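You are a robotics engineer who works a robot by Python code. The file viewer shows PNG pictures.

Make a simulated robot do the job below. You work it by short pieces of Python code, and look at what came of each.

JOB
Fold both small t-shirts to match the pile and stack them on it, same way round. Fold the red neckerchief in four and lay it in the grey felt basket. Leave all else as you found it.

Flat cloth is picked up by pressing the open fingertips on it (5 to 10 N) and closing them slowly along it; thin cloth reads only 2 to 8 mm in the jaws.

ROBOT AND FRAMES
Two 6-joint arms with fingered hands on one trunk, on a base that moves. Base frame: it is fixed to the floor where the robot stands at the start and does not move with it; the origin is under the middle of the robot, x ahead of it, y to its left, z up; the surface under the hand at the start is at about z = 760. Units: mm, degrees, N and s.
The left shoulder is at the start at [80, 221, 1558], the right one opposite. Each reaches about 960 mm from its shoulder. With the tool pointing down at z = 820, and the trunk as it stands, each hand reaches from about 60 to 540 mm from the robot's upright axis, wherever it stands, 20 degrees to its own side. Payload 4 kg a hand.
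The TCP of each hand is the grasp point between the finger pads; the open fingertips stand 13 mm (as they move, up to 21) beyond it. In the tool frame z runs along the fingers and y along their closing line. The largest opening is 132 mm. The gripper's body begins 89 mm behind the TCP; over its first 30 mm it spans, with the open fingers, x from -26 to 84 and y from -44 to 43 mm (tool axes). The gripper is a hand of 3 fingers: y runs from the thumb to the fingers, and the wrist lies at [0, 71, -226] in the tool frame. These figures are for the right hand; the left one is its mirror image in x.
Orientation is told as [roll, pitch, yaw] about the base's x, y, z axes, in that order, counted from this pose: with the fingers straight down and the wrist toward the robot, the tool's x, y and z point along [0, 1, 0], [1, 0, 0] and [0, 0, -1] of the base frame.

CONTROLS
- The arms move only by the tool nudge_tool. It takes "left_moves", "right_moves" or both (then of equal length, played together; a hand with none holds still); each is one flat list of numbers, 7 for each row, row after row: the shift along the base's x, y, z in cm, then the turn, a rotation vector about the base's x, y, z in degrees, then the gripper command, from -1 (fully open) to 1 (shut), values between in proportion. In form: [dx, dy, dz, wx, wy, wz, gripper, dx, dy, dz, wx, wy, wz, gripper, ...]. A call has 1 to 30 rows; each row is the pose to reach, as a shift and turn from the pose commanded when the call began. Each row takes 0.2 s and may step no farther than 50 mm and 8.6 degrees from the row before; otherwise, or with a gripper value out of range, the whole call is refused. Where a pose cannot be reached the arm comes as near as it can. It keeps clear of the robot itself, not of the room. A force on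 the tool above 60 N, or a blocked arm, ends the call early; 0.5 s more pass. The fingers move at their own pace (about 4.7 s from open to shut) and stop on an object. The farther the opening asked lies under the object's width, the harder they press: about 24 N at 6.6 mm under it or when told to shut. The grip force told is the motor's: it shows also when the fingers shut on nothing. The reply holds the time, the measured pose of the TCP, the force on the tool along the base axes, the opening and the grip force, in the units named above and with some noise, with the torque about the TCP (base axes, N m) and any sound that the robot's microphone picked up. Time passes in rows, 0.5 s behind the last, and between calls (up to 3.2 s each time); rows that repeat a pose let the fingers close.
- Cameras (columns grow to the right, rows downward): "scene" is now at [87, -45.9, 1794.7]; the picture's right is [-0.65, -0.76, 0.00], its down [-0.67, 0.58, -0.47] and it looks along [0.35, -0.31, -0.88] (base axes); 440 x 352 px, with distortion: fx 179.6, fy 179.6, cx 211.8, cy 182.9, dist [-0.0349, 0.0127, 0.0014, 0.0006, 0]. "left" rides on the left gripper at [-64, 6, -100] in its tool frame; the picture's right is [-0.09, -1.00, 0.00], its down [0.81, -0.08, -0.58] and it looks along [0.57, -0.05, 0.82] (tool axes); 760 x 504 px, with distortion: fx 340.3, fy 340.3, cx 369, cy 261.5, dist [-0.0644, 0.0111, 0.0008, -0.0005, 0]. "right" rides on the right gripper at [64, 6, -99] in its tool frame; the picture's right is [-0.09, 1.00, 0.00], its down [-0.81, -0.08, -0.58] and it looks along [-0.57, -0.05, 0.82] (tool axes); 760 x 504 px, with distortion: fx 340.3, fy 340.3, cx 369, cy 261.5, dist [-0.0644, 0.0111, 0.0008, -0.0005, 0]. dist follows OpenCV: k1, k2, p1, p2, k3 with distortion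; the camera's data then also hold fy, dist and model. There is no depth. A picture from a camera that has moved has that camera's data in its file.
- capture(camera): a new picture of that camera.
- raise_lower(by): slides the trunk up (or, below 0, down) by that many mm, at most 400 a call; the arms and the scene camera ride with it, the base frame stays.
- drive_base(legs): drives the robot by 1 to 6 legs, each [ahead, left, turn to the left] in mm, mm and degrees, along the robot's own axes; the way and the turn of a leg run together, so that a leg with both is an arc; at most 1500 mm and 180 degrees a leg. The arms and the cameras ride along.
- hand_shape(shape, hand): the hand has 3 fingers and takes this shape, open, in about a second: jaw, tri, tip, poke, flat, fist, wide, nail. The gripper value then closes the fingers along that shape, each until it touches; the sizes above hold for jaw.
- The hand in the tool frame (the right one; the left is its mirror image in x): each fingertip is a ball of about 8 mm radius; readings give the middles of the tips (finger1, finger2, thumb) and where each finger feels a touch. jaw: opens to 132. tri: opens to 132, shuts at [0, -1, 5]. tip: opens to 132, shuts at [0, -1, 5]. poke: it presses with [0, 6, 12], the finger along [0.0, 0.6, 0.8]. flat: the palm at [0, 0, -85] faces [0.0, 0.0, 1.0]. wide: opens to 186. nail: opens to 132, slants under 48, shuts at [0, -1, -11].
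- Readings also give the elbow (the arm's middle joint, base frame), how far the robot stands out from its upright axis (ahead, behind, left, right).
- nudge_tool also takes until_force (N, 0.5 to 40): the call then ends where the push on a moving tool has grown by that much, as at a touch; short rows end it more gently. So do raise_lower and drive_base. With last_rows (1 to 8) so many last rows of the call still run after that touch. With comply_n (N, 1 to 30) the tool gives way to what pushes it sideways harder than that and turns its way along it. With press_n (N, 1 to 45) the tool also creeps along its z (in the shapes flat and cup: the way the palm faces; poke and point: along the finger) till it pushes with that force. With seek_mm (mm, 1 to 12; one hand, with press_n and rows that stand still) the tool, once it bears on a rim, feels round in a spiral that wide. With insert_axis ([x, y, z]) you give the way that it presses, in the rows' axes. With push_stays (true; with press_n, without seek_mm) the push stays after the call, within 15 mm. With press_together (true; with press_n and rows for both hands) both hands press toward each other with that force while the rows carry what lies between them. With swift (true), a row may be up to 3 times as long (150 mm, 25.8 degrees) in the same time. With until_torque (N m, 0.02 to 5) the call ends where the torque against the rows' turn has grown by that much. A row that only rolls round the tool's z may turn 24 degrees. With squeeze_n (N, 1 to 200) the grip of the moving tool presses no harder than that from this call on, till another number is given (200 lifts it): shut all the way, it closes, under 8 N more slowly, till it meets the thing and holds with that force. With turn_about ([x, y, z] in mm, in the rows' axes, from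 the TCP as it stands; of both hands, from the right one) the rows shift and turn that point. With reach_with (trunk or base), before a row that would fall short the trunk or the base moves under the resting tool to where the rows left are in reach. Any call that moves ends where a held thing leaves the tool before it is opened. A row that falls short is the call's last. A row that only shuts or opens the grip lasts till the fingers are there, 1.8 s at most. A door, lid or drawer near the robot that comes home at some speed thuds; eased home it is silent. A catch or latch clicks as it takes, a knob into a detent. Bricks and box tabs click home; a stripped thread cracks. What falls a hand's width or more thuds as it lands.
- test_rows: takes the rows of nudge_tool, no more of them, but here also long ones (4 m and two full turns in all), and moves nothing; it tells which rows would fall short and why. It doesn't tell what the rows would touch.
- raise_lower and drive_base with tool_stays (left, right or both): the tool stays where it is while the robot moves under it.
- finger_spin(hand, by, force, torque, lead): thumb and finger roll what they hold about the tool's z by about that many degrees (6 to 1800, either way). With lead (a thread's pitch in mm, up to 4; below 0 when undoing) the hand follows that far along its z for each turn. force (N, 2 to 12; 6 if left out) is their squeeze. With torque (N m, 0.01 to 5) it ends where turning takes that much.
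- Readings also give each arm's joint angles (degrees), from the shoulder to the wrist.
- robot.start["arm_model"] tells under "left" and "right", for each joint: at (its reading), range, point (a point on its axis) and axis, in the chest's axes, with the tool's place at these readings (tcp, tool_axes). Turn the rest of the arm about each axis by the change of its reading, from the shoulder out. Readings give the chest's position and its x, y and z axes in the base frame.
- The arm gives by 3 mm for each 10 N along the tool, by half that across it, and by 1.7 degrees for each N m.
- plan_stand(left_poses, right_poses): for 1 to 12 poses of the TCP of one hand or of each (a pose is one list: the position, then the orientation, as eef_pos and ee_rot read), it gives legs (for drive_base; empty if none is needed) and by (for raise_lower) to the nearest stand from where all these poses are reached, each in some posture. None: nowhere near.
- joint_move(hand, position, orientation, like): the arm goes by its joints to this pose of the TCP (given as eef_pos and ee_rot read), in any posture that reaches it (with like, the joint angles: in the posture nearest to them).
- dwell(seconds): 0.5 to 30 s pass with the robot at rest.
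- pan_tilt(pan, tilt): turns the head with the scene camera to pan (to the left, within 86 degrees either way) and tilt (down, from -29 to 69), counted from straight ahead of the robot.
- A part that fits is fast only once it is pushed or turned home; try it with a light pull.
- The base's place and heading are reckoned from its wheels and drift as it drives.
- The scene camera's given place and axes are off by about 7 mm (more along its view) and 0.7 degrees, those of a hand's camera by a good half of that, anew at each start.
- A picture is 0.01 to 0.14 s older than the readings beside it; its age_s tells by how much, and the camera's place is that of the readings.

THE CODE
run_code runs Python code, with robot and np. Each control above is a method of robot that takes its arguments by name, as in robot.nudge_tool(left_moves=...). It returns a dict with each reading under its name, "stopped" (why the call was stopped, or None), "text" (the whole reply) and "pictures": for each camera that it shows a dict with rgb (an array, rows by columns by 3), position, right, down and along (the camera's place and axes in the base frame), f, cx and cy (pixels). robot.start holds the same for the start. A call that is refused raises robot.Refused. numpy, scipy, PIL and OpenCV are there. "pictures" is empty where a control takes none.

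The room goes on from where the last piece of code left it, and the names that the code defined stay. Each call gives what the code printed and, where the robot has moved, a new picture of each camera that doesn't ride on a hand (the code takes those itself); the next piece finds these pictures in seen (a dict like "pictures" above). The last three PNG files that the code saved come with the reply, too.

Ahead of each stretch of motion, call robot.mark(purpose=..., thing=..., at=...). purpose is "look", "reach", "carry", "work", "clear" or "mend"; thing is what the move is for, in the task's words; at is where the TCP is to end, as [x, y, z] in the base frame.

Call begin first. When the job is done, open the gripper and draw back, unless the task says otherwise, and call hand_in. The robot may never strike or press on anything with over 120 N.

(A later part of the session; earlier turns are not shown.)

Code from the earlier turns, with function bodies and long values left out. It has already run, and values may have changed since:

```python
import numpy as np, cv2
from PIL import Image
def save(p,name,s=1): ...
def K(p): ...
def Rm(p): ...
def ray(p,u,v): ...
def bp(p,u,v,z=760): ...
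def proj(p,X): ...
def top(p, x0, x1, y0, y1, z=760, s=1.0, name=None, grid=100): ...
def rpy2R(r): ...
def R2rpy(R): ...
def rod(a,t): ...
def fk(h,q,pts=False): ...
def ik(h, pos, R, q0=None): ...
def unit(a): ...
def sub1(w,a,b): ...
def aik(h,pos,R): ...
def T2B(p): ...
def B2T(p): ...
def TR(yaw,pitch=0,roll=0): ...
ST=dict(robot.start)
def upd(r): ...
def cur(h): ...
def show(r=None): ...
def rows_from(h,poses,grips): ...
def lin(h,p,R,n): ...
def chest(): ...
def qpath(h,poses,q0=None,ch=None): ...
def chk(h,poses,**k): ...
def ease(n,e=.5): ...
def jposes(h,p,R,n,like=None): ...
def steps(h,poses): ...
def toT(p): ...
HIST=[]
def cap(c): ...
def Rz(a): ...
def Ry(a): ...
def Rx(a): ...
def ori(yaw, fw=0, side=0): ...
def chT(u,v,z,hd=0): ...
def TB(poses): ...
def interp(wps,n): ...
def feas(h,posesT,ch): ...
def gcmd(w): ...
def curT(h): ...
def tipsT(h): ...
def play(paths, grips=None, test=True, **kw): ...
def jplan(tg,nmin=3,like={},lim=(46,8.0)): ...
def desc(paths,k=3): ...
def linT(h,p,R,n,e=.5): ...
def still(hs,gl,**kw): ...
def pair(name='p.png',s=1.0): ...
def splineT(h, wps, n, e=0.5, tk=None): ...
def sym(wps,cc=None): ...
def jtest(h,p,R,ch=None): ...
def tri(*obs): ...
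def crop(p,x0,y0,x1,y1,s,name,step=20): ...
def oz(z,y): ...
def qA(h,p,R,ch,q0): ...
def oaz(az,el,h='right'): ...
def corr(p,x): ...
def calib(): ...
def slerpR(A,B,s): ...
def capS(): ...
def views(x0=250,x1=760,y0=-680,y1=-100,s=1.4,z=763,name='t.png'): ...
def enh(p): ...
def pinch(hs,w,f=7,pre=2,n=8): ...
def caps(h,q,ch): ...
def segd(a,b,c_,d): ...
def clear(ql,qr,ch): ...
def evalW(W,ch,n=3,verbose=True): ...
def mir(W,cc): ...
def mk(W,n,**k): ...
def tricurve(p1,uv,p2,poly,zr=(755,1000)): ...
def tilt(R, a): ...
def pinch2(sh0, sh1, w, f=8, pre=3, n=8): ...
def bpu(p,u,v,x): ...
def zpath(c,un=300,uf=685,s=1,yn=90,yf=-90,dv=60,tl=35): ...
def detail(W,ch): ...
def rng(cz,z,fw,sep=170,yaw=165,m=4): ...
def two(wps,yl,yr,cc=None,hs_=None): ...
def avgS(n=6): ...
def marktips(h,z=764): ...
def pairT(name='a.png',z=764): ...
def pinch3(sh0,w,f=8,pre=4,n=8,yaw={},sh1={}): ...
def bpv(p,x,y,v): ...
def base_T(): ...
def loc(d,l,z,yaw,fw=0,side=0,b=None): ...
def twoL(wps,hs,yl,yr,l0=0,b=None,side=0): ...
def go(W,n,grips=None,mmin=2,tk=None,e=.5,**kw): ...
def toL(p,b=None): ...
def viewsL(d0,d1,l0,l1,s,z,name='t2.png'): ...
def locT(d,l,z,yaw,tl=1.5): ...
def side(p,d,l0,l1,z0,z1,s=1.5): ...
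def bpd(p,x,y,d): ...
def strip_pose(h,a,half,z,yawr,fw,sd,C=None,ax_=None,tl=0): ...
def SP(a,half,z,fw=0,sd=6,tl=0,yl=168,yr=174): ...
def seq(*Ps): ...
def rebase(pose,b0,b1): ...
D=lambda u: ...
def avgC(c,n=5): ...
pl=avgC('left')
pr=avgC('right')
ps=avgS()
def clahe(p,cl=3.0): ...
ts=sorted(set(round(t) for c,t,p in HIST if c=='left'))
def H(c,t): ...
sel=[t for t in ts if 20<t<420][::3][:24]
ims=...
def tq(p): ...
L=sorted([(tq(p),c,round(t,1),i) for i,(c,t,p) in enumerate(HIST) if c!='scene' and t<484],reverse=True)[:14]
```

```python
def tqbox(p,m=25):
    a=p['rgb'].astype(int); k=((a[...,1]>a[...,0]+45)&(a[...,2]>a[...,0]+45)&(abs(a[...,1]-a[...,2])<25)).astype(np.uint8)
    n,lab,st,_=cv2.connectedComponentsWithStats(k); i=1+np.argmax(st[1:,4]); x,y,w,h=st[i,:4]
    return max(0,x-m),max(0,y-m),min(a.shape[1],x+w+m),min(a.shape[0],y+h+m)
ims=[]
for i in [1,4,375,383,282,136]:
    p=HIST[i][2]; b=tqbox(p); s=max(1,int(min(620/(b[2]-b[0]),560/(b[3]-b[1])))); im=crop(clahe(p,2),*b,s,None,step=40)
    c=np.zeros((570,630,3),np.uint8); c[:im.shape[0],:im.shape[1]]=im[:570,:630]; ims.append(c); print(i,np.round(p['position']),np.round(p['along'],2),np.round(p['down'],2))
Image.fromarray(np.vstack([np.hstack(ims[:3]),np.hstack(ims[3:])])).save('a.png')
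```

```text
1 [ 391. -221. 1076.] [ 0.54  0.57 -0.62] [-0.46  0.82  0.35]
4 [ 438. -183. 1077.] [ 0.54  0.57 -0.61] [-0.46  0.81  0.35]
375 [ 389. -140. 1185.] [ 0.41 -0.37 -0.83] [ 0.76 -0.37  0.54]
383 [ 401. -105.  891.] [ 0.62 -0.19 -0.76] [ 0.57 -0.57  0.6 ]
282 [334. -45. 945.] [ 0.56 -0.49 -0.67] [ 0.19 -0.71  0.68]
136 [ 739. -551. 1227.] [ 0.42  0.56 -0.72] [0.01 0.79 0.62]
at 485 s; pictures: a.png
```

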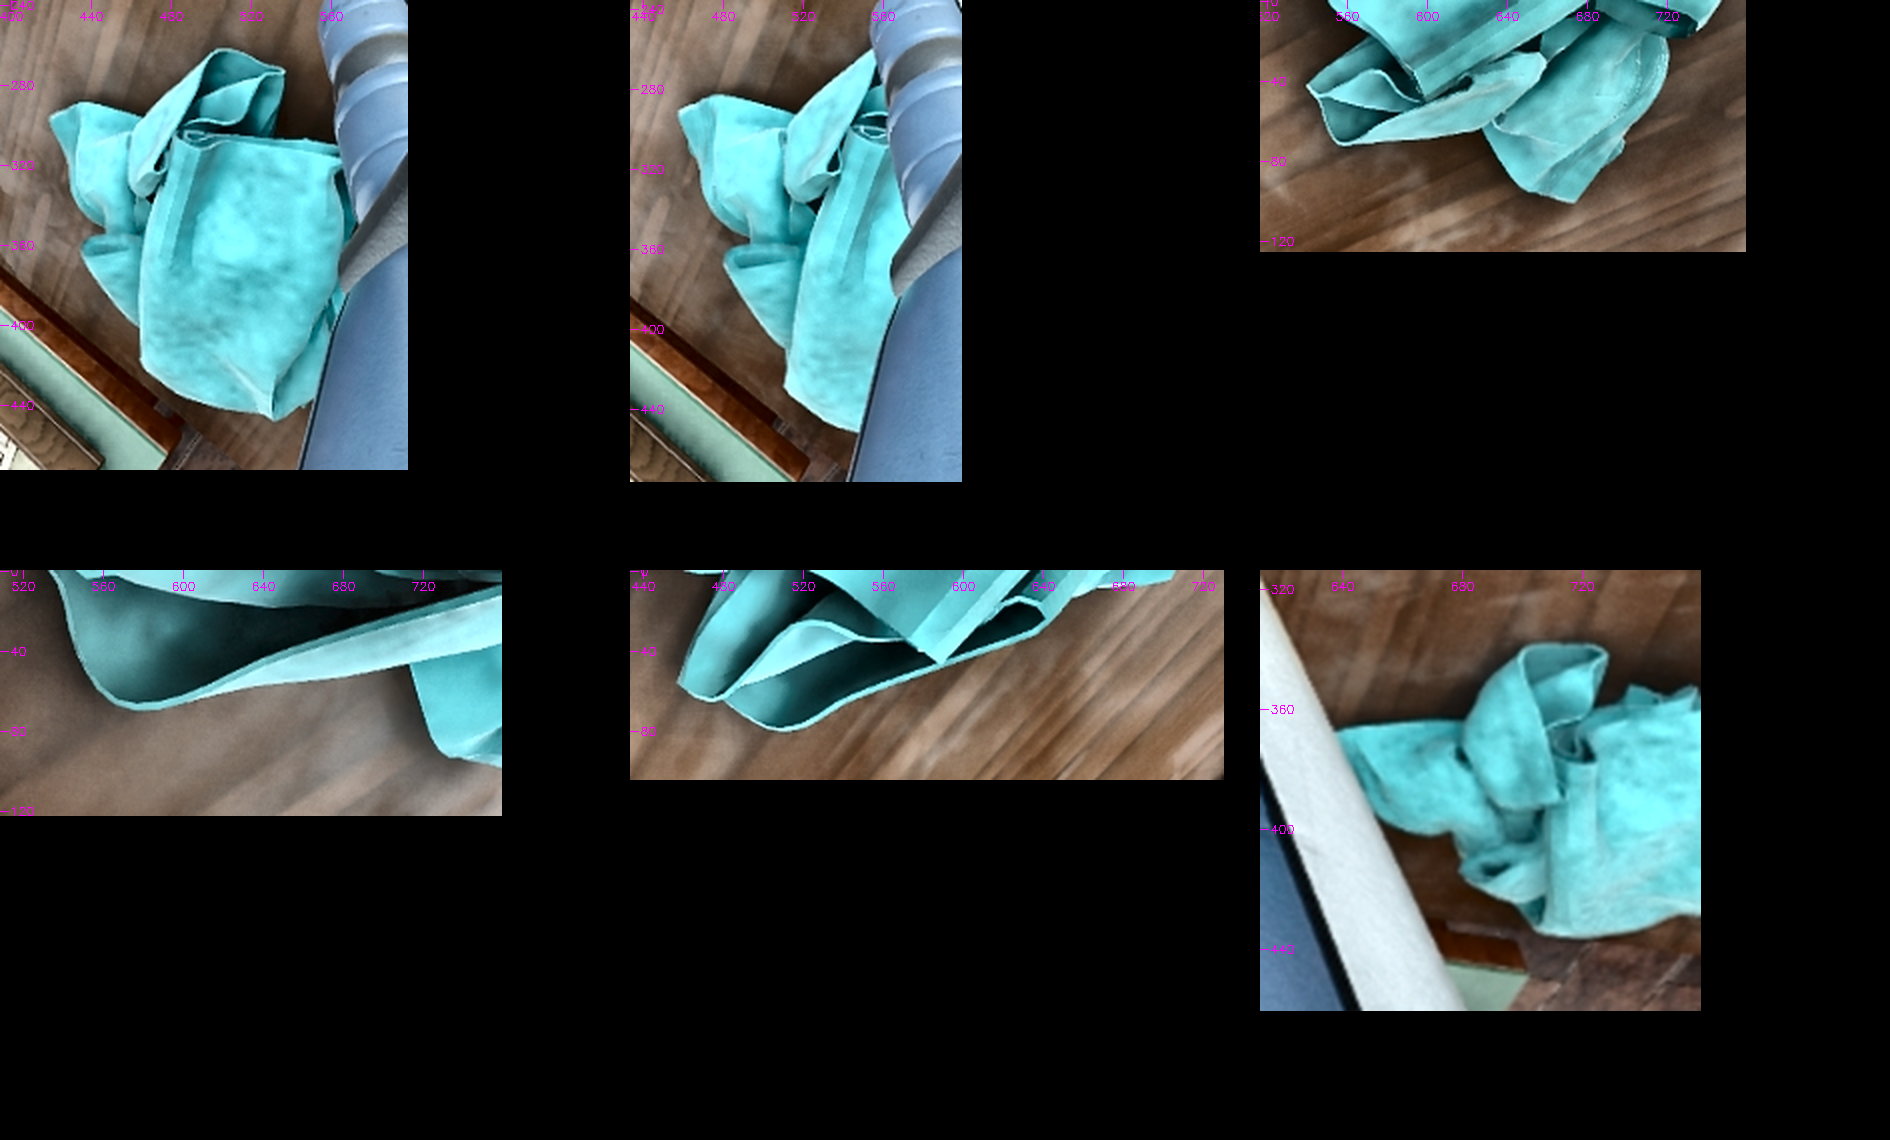

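```python
ims=[]
for i,b in [(1,(470,250,560,330)),(375,(530,0,620,80)),(282,(450,0,540,80))]:
    ims.append(crop(clahe(HIST[i][2],2),*b,7,None,step=10))
im2=[]
for p,b in [(HIST[136][2],(670,325,760,405)),(pr,(440,205,530,285)),(HIST[1][2],(520,280,610,360))]:
    im2.append(crop(clahe(p,2),*b,7,None,step=10))
Image.fromarray(np.vstack([np.hstack(ims),np.hstack(im2)])).save('a.png')
```

```text
at 485 s; pictures: a.png
```

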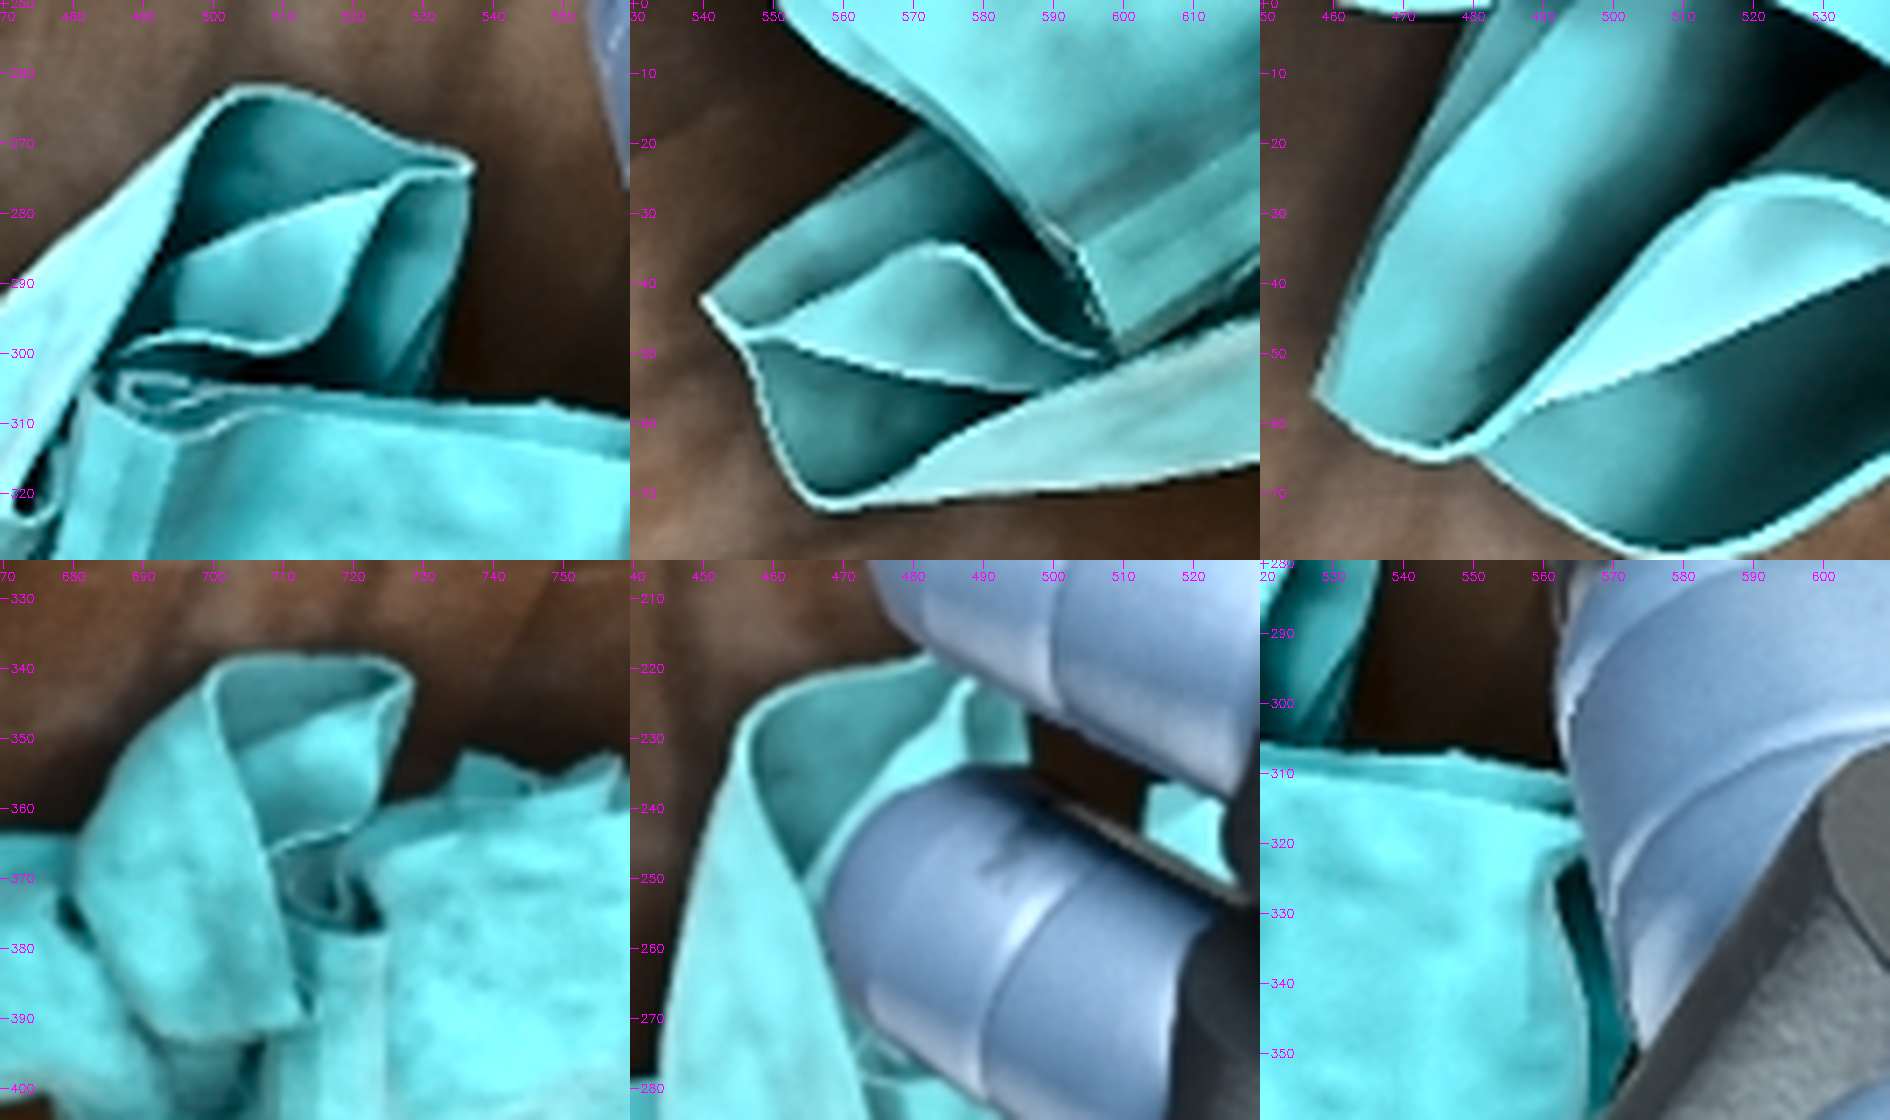

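```python
h1,h3,h2,h6=[HIST[i][2] for i in (1,375,282,136)]
print('A',tri((h1,537,273),(h3,540,42.5),(h2,457,55.5),(h6,728,342)))
print('A 1/375',tri((h1,537,273),(h3,540,42.5)),'1/282',tri((h1,537,273),(h2,457,55.5)),'1/136',tri((h1,537,273),(h6,728,342)))
print('junction',tri((h1,526,274),(h3,548,48),(h2,483,61)),tri((h1,526,274),(pr,488,221)))
print('sleeve tip',tri((h1,420,296),(h3,674,101)),tri((h1,420,296),(pl,392,158),(pr,393,310)))
print('cone',tri((h1,434,364),(pl,310,143),(pr,459,352)))
print('loop bend',tri((h1,502,262),(h3,557,72),(h6,700,341)),tri((h1,502,262),(pr,457,226)))
print('pleat corner',tri((h1,494,312),(h3,599,51),(h2,589,46)))
for z in (770,790,810): print(z,'B',bp(h1,566,318,z).round(),bp(ps,211.3,218,z).round(),'A',bp(ps,213.5,212,z).round())
```

```text
A (array([446.1, -33.5, 768.6]), [7.8, 2.6, 3.7, 3.4])
A 1/375 (array([450.1, -24.4, 737.9]), [2.1, 2.1]) 1/282 (array([451.9, -31.7, 756.5]), [4.2, 4.2]) 1/136 (array([447.9, -41.9, 775.5]), [4.4, 4.4])
junction (array([456.3, -28.7, 769.6]), [6.7, 4.4, 6.9]) (array([449.2, -52.3, 805.9]), [5.2, 5.2])
sleeve tip (array([572.2,  82.3, 752.5]), [2.9, 2.9]) (array([561.9,  83.4, 761.7]), [12.4, 4.9, 8.8])
cone (array([490.7, 104. , 819.6]), [8.6, 4.0, 5.1])
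loop bend (array([480.4, -28.8, 767.4]), [5.8, 4.2, 2.0]) (array([473.6, -49.8, 802.4]), [5.4, 5.4])
pleat corner (array([465.4,  -3. , 815.6]), [9.2, 3.9, 5.6])
770 B [406. -14. 770.] [407.   1. 770.] A [443. -11. 770.]
790 B [405. -27. 790.] [401.   1. 790.] A [436. -11. 790.]
810 B [404. -41. 810.] [395.   1. 810.] A [429. -11. 810.]
at 485 s; pictures: none, as the robot has not moved
```

```python
robot.mark(purpose='reach',thing='turquoise t-shirt',at=T2B([455,-15,880]).tolist())
W={'left':[(np.array([478,45,915.]),ori(-174,2,2)),(np.array([455,-15,880.]),ori(-176,0,0))],
   'right':[(np.array([455,-175,912.]),ori(171,2,2)),(np.array([410,-190,880.]),ori(170,0,6))]}
print(evalW(W,chest()))
go(W,7,grips={'left':gcmd(58),'right':gcmd(60)})
pl=avgC('left',3); pr=avgC('right',3)
Image.fromarray(np.hstack([clahe(pl,2)['rgb'],clahe(pr,2)['rgb']])).save('a.png')
```

```text
({'left': 32, 'right': 17}, 40)
left min margin 21 max step 5 end q [ -36.   -0.    0.   88.  -29.  -58. -131.]
right min margin 17 max step 3 end q [  -9.  -18.    0.  104.  -10.  -48. -155.]
  rows 7 steps [29.8  2.2]
t 487.8 stopped None chestT [   5.  -22. 1535.] base [-1.9, -22.3, -14.2]
  left T [454.4 -13.8 880.2] rpy [-1.00e-01  0.00e+00 -1.76e+02] F [0.1 0.2 0.6] w 58.1 gf 0.2 q [ -36   -1    0   88  -29  -58 -131]
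  right T [ 410.2 -189.1  880.2] rpy [ -5.9  -0.8 169.9] F [-0.6 -0.2  0.1] w 60.1 gf 0.1 q [  -9  -18    0  104  -11  -48 -154]
at 488 s; pictures: scene, a.png
```

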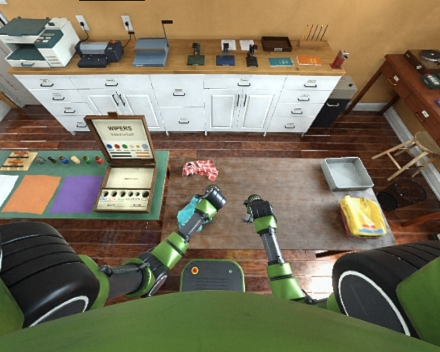

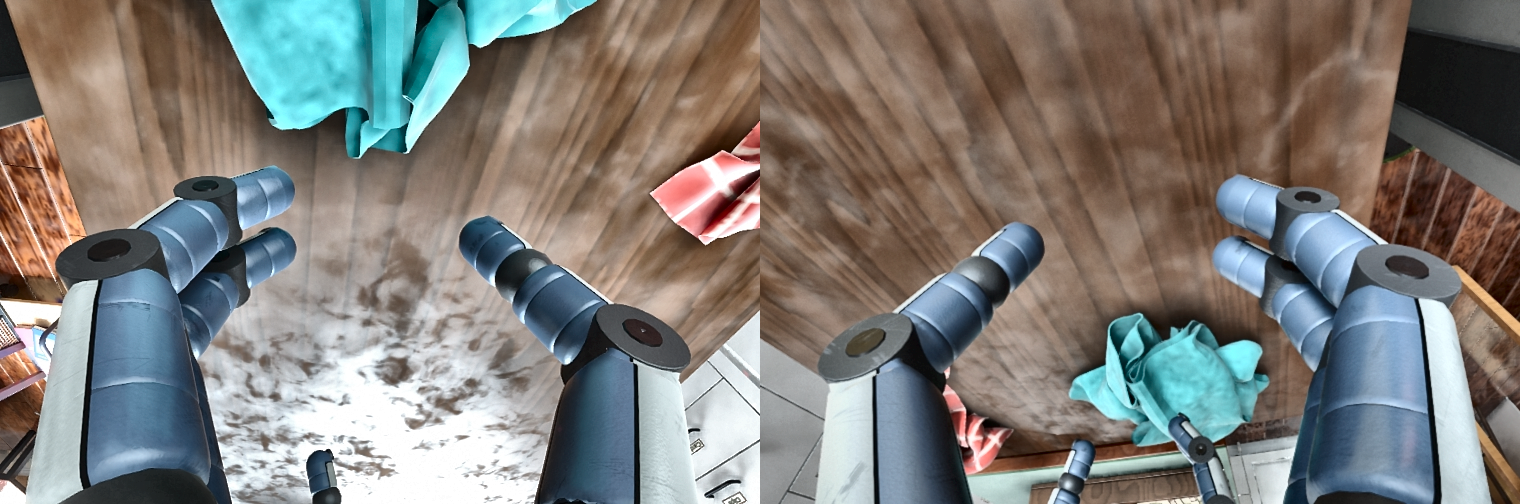

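```python
crop(clahe(pl,2),230,20,500,180,5,'a.png',step=10)
crop(clahe(pr,2),300,295,520,455,6,'b.png',step=10);
print(pl['position'],pr['position'])
```

```text
[443.92053931  48.80332757 979.8       ] [ 392.3474508  -261.80308985  972.6       ]
at 488 s; pictures: a.png, b.png
```

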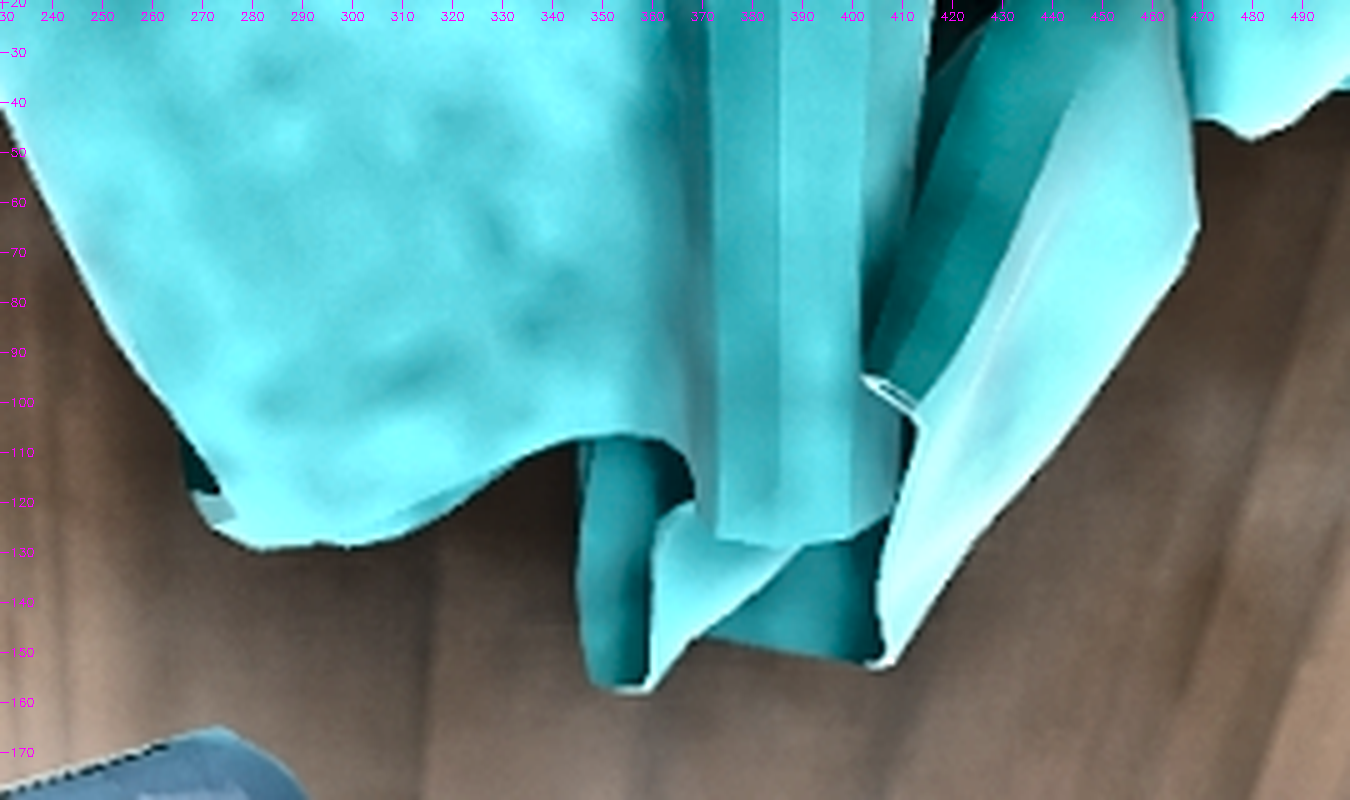

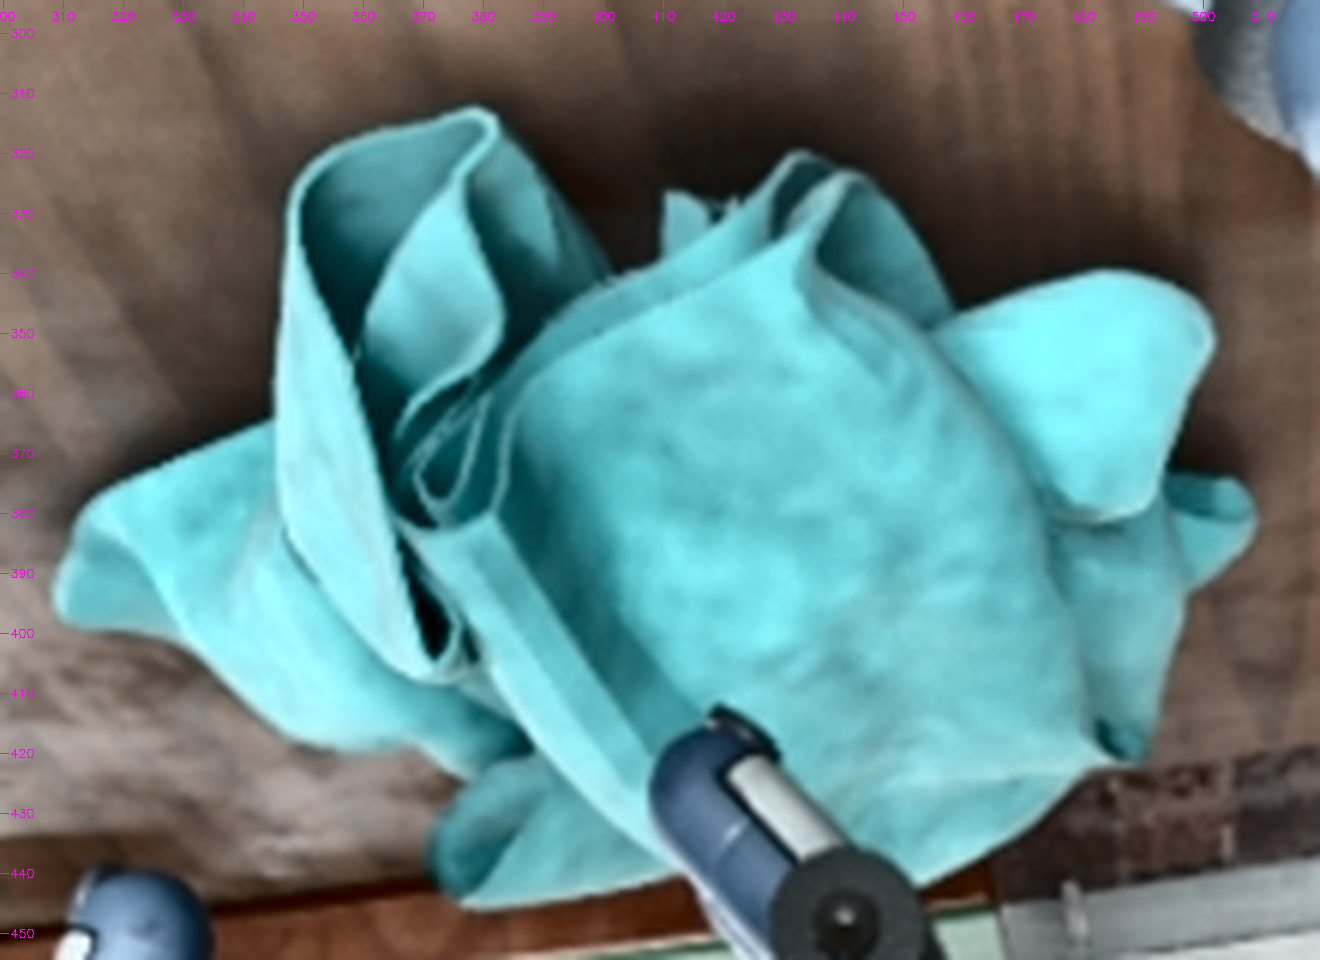

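```python
for n,a,b in [('A',(347,155),(381.5,315)),('Acurl',(358,158),(378,312.5)),('junc',(367,148),(376,323)),('bend',(406,153),(349,326)),('pleat1',(373,128),(382,380)),('pleat2',(398,127),(371,384)),('B',(268,118),(442,323)),('B2',(281,129),(433,337)),('inner',(364,122),(383,349)),('valley',(355,106),(388,357)),('loop top',(403,95),(377,396))]:
    print(n,tri((pl,*a),(pr,*b)))
for n,b in [('under piece',(410.5,326.5)),('under2',(422,328)),('Blow',(433,320)),('near lump',(485,340)),('near lump2',(502,351))]:
    print(n,[bp(pr,*b,z).round() for z in (763,775,790)])
Image.fromarray(np.hstack([top(p,330,520,-70,110,z=770,s=4,grid=20) for p in (clahe(pl,2),clahe(pr,2))])).save('t2.png')
```

```text
A (array([442. , -20.3, 765.4]), [0.5, 0.5])
Acurl (array([447.1, -21.7, 762.6]), [1.7, 1.7])
junc (array([451.5, -13. , 767.4]), [1.7, 1.7])
bend (array([477.5, -12.9, 764.8]), [0.8, 0.8])
pleat1 (array([452.3,  10.2, 813.9]), [0.3, 0.3])
pleat2 (array([463.4,  12.8, 814.6]), [0.5, 0.5])
B (array([391.4,  -2.9, 773.4]), [2.2, 2.2])
B2 (array([402. ,  -4. , 787.8]), [2.2, 2.2])
inner (array([448.5,   5.7, 784.6]), [0.1, 0.1])
valley (array([444.1,  13.7, 789.1]), [1.6, 1.6])
loop top (array([462. ,  27.5, 819.1]), [0.7, 0.7])
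under piece [array([420.,   8., 763.]), array([418.,  -8., 775.]), array([416., -27., 790.])]
under2 [array([409.,  13., 763.]), array([408.,  -2., 775.]), array([407., -22., 790.])]
Blow [array([397.,   4., 763.]), array([397., -11., 775.]), array([396., -30., 790.])]
near lump [array([349.,  54., 763.]), array([352.,  36., 775.]), array([355.,  13., 790.])]
near lump2 [array([332.,  80., 763.]), array([335.,  61., 775.]), array([340.,  36., 790.])]
at 488 s; pictures: t2.png
```

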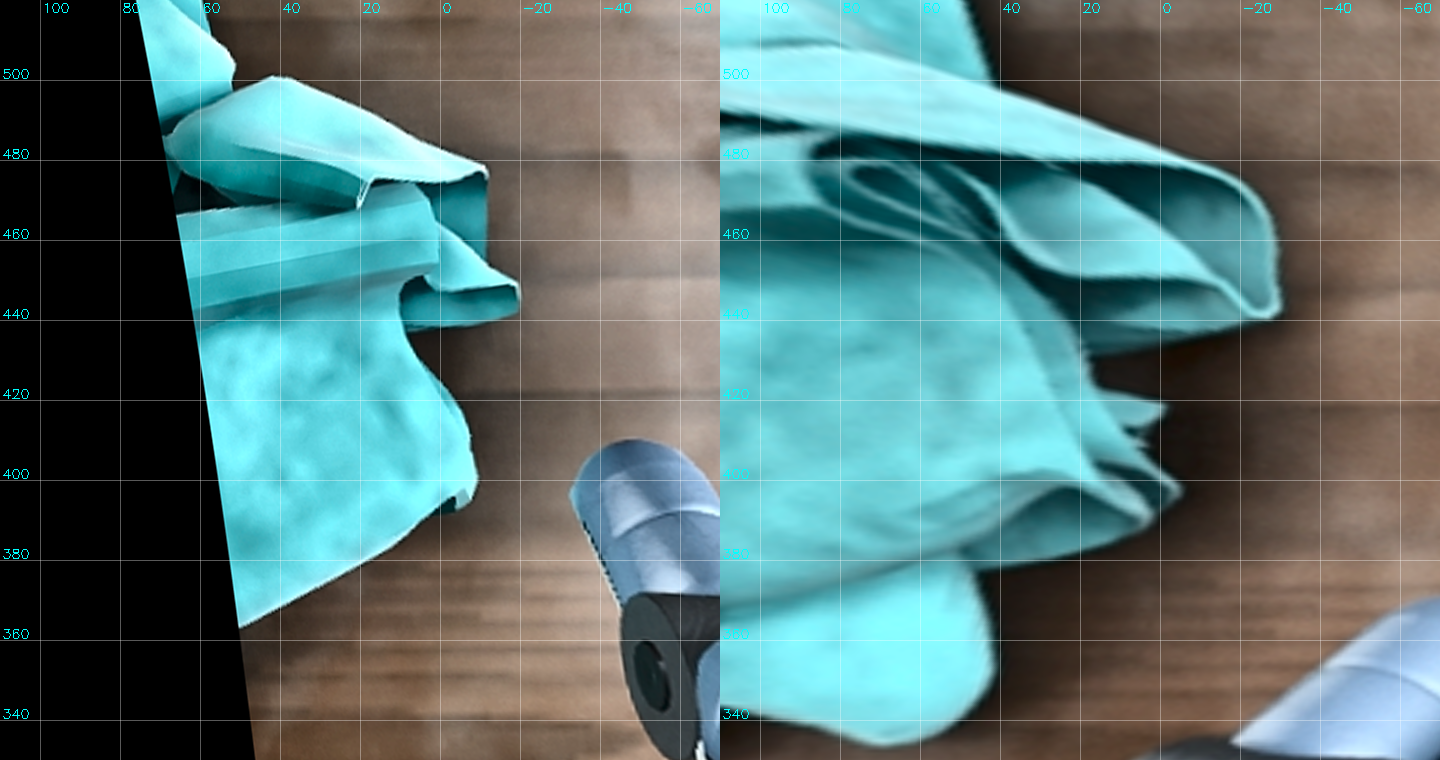

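```python
print(tipsT('left').round(1), curT('left')[0].round(1))
RA=tilt(ori(-177,0,6),2.0)
robot.mark(purpose='reach',thing='turquoise t-shirt hem corner',at=T2B([457,-8,783]).tolist())
W={'left':[(np.array([457,-14,830.]),RA),(np.array([457,-8,789.]),RA)]}
print(evalW({'left':W['left'],'right':[curT('right')]*2},chest()))
go(W,5,grips={'left':[gcmd(50),gcmd(44),gcmd(44)]})
print(tipsT('left').round(1))
pl=avgC('left',2); pr=avgC('right',2)
Image.fromarray(np.hstack([clahe(pl,2)['rgb'],cv2.resize(clahe(pr,2)['rgb'][270:438,280:533],(760,504),interpolation=cv2.INTER_CUBIC)])).save('a.png')
```

```text
[[416.5  -4.7 875.2]
 [418.4 -28.9 875.2]
 [492.6 -10.6 876.6]] [454.4 -13.8 880.2]
({'left': 45, 'right': 18}, 37)
left min margin 41 max step 6 end q [ -37.    7.    0.   63.  -38.  -48. -122.]
  rows 5 steps [22.5  2.7]
t 489.4 stopped None chestT [   5.  -22. 1535.] base [-1.9, -22.3, -14.2]
  left T [456.8  -7.9 789.1] rpy [  -5.9   -1.8 -176.8] F [-0.1 -0.5  1.1] w 43.6 gf 0.1 q [ -37    6    0   64  -38  -49 -122]
  right T [ 410.2 -189.2  880.2] rpy [ -5.9  -0.8 169.9] F [-0.3  0.1 -0.3] w 60.1 gf 0.0 q [  -9  -18    0  104  -11  -48 -154]
[[426.    3.  785.8]
 [427.4 -20.2 783.9]
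 [487.6  -5.5 784.2]]
at 489 s; pictures: scene, a.png
```

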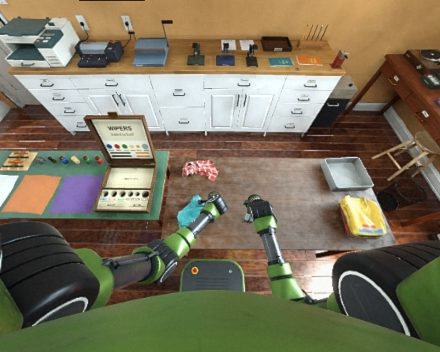

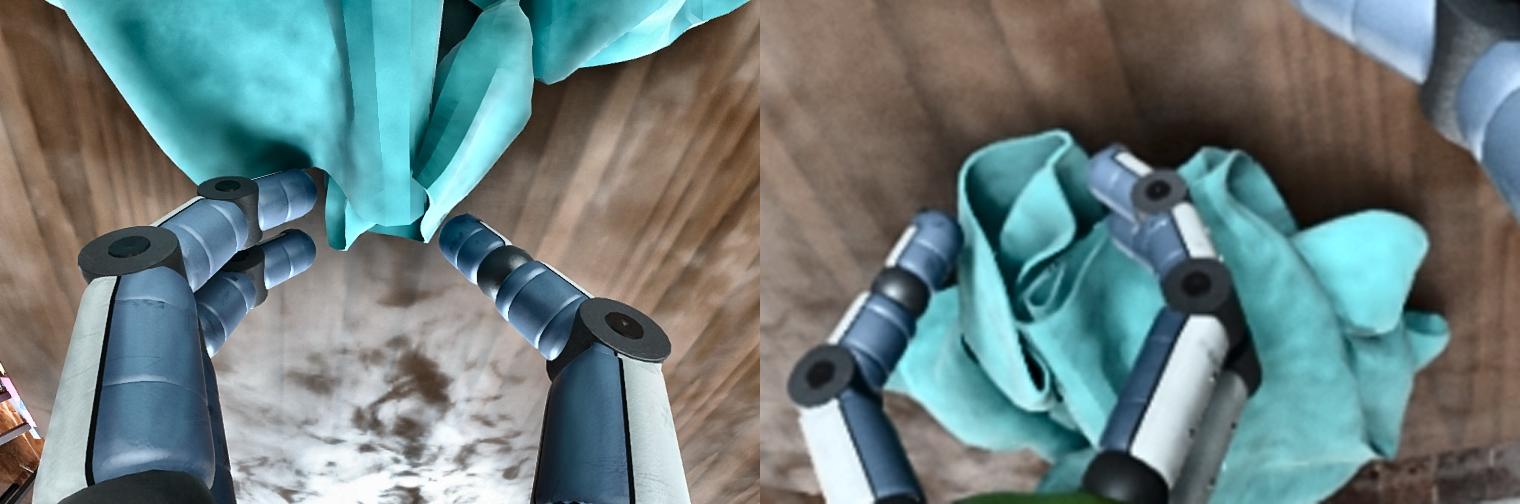

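```python
pinch3({'left':[0,1,-13]},44,f=7,pre=4,n=8)
print(tipsT('left').round(1))
pl=avgC('left',2); pr=avgC('right',2)
Image.fromarray(np.hstack([clahe(pl,2)['rgb'],cv2.resize(clahe(pr,2)['rgb'][270:438,280:533],(760,504),interpolation=cv2.INTER_CUBIC)])).save('a.png')
```

```text
t 494.8 stopped None chestT [   4.  -22. 1535.] base [-1.9, -22.3, -14.2]
  left T [456.9  -6.6 772.2] rpy [  -5.8   -1.7 -176.8] F [-1.6 -0.5  6.9] w 8.6 gf 23.9 q [ -37    8    0   59  -40  -46 -119]
  right T [ 409.9 -189.2  880.3] rpy [ -5.9  -0.7 169.9] F [-0.2 -0.1 -0.2] w 60.1 gf 0.0 q [  -9  -18    0  104  -11  -48 -154]
left [[-11.9, 7.4, 3.0], [11.8, 5.6, 2.0], [0.4, -5.6, 0.0]]
[[448.8   5.1 770.6]
 [451.9 -18.4 769.2]
 [462.5  -6.7 772. ]]
at 495 s; pictures: scene, a.png
```

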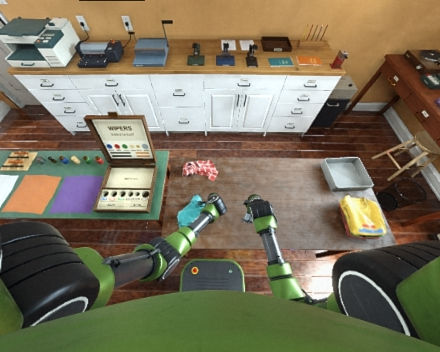

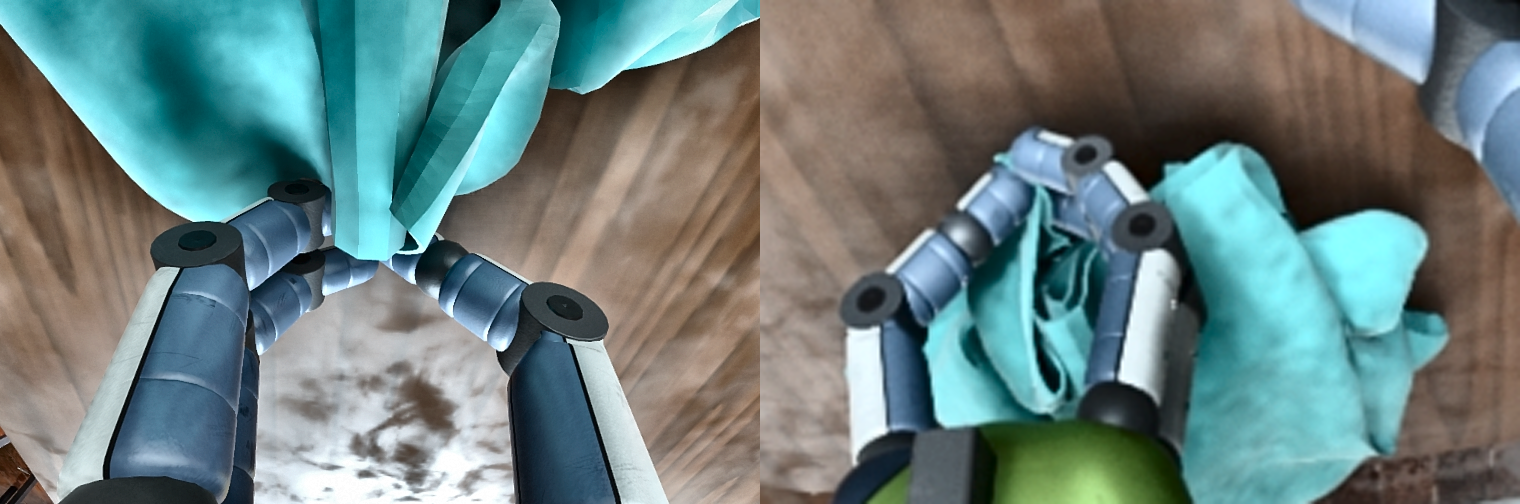

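```python
robot.mark(purpose='work',thing='turquoise t-shirt',at=T2B([575,60,875]).tolist())
W={'left':[(np.array([480,-14,800.]),ori(-177,1,5)),(np.array([545,10,845.]),ori(-176,5,0)),(np.array([575,60,875.]),ori(-172,8,-5))],
   'right':[(np.array([408,-185,878.]),ori(170,0,6)),(np.array([403,-140,870.]),ori(170,0,6)),(np.array([398,-85,860.]),ori(170,0,6))]}
print(evalW(W,chest()))
go(W,9,grips={'right':gcmd(50)})
pl=avgC('left',2); pr=avgC('right',3)
Image.fromarray(np.hstack([clahe(pl,2)['rgb'],clahe(pr,2)['rgb']])).save('a.png')
```

```text
({'left': 33, 'right': 19}, 52)
left min margin 33 max step 4 end q [ -19.    7.    0.   76.  -24.  -40. -139.]
right min margin 19 max step 4 end q [ -30.  -13.    0.   97.  -26.  -52. -127.]
  rows 9 steps [27.4  2.3]
t 497.1 stopped None chestT [   6.  -21. 1535.] base [-1.9, -22.3, -14.2]
  left T [575.   60.6 872.6] rpy [   5.8    7.3 -171.4] F [-0.7 -0.5 -0.4] w 4.3 gf 11.0 q [ -19    6    0   77  -24  -40 -138]
  right T [397.7 -84.7 860. ] rpy [ -5.7  -1.3 170.4] F [ 0.3 -0.7 -0.2] w 49.2 gf 0.0 q [ -31  -14    0   97  -26  -53 -127]
at 497 s; pictures: scene, a.png
```

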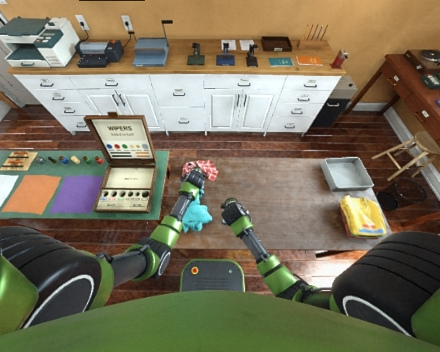

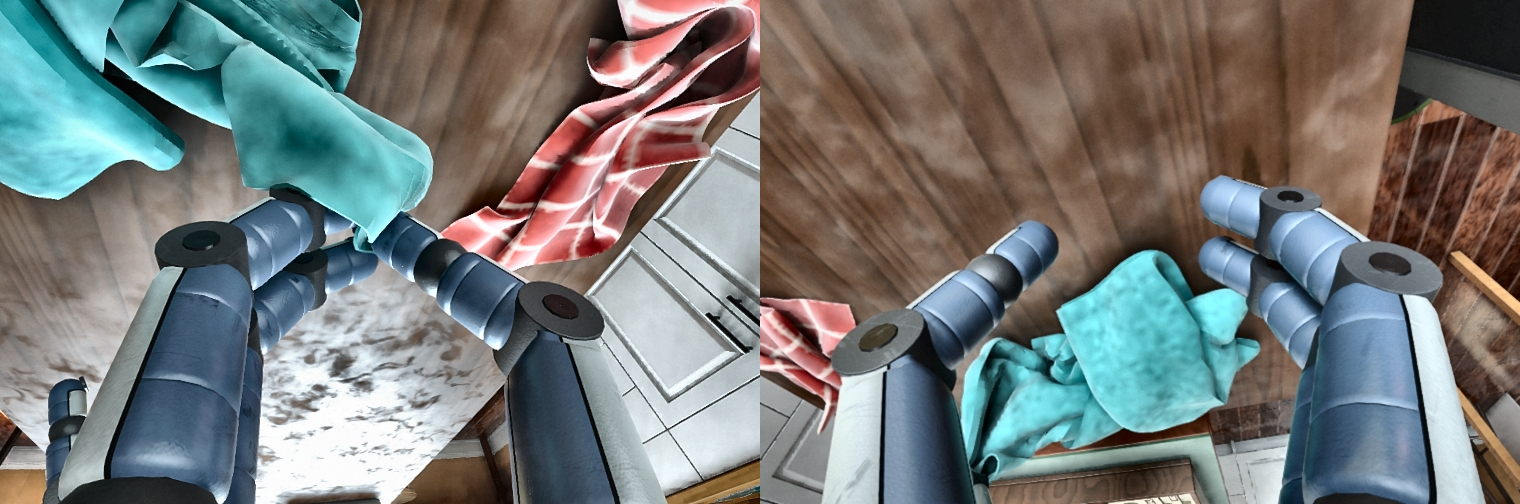

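```python
crop(clahe(pl,2),0,0,460,280,3,'a.png',step=20)
crop(clahe(pr,2),190,235,520,495,5,'b.png',step=20);
ps=avgS(); crop(ps,165,160,240,240,12,'s.png',step=10);
print(pl['position'],pr['position']); print(ST['left_fingertips'],{k:v for k,v in ST.items() if 'touch' in k})
```

```text
[546.51263364 130.18245376 963.5       ] [ 381.36763204 -157.84077177  952.7       ]
[[-11.9, 7.3, 4.4], [12.2, 6.8, 3.2], [-0.5, -6.0, 1.9]] {'left_touch': [None, [15.5, 4.9, 10.9], None], 'right_touch': [None, [-16.7, 46.0, 13.1], None]}
at 497 s; pictures: a.png, b.png, s.png
```

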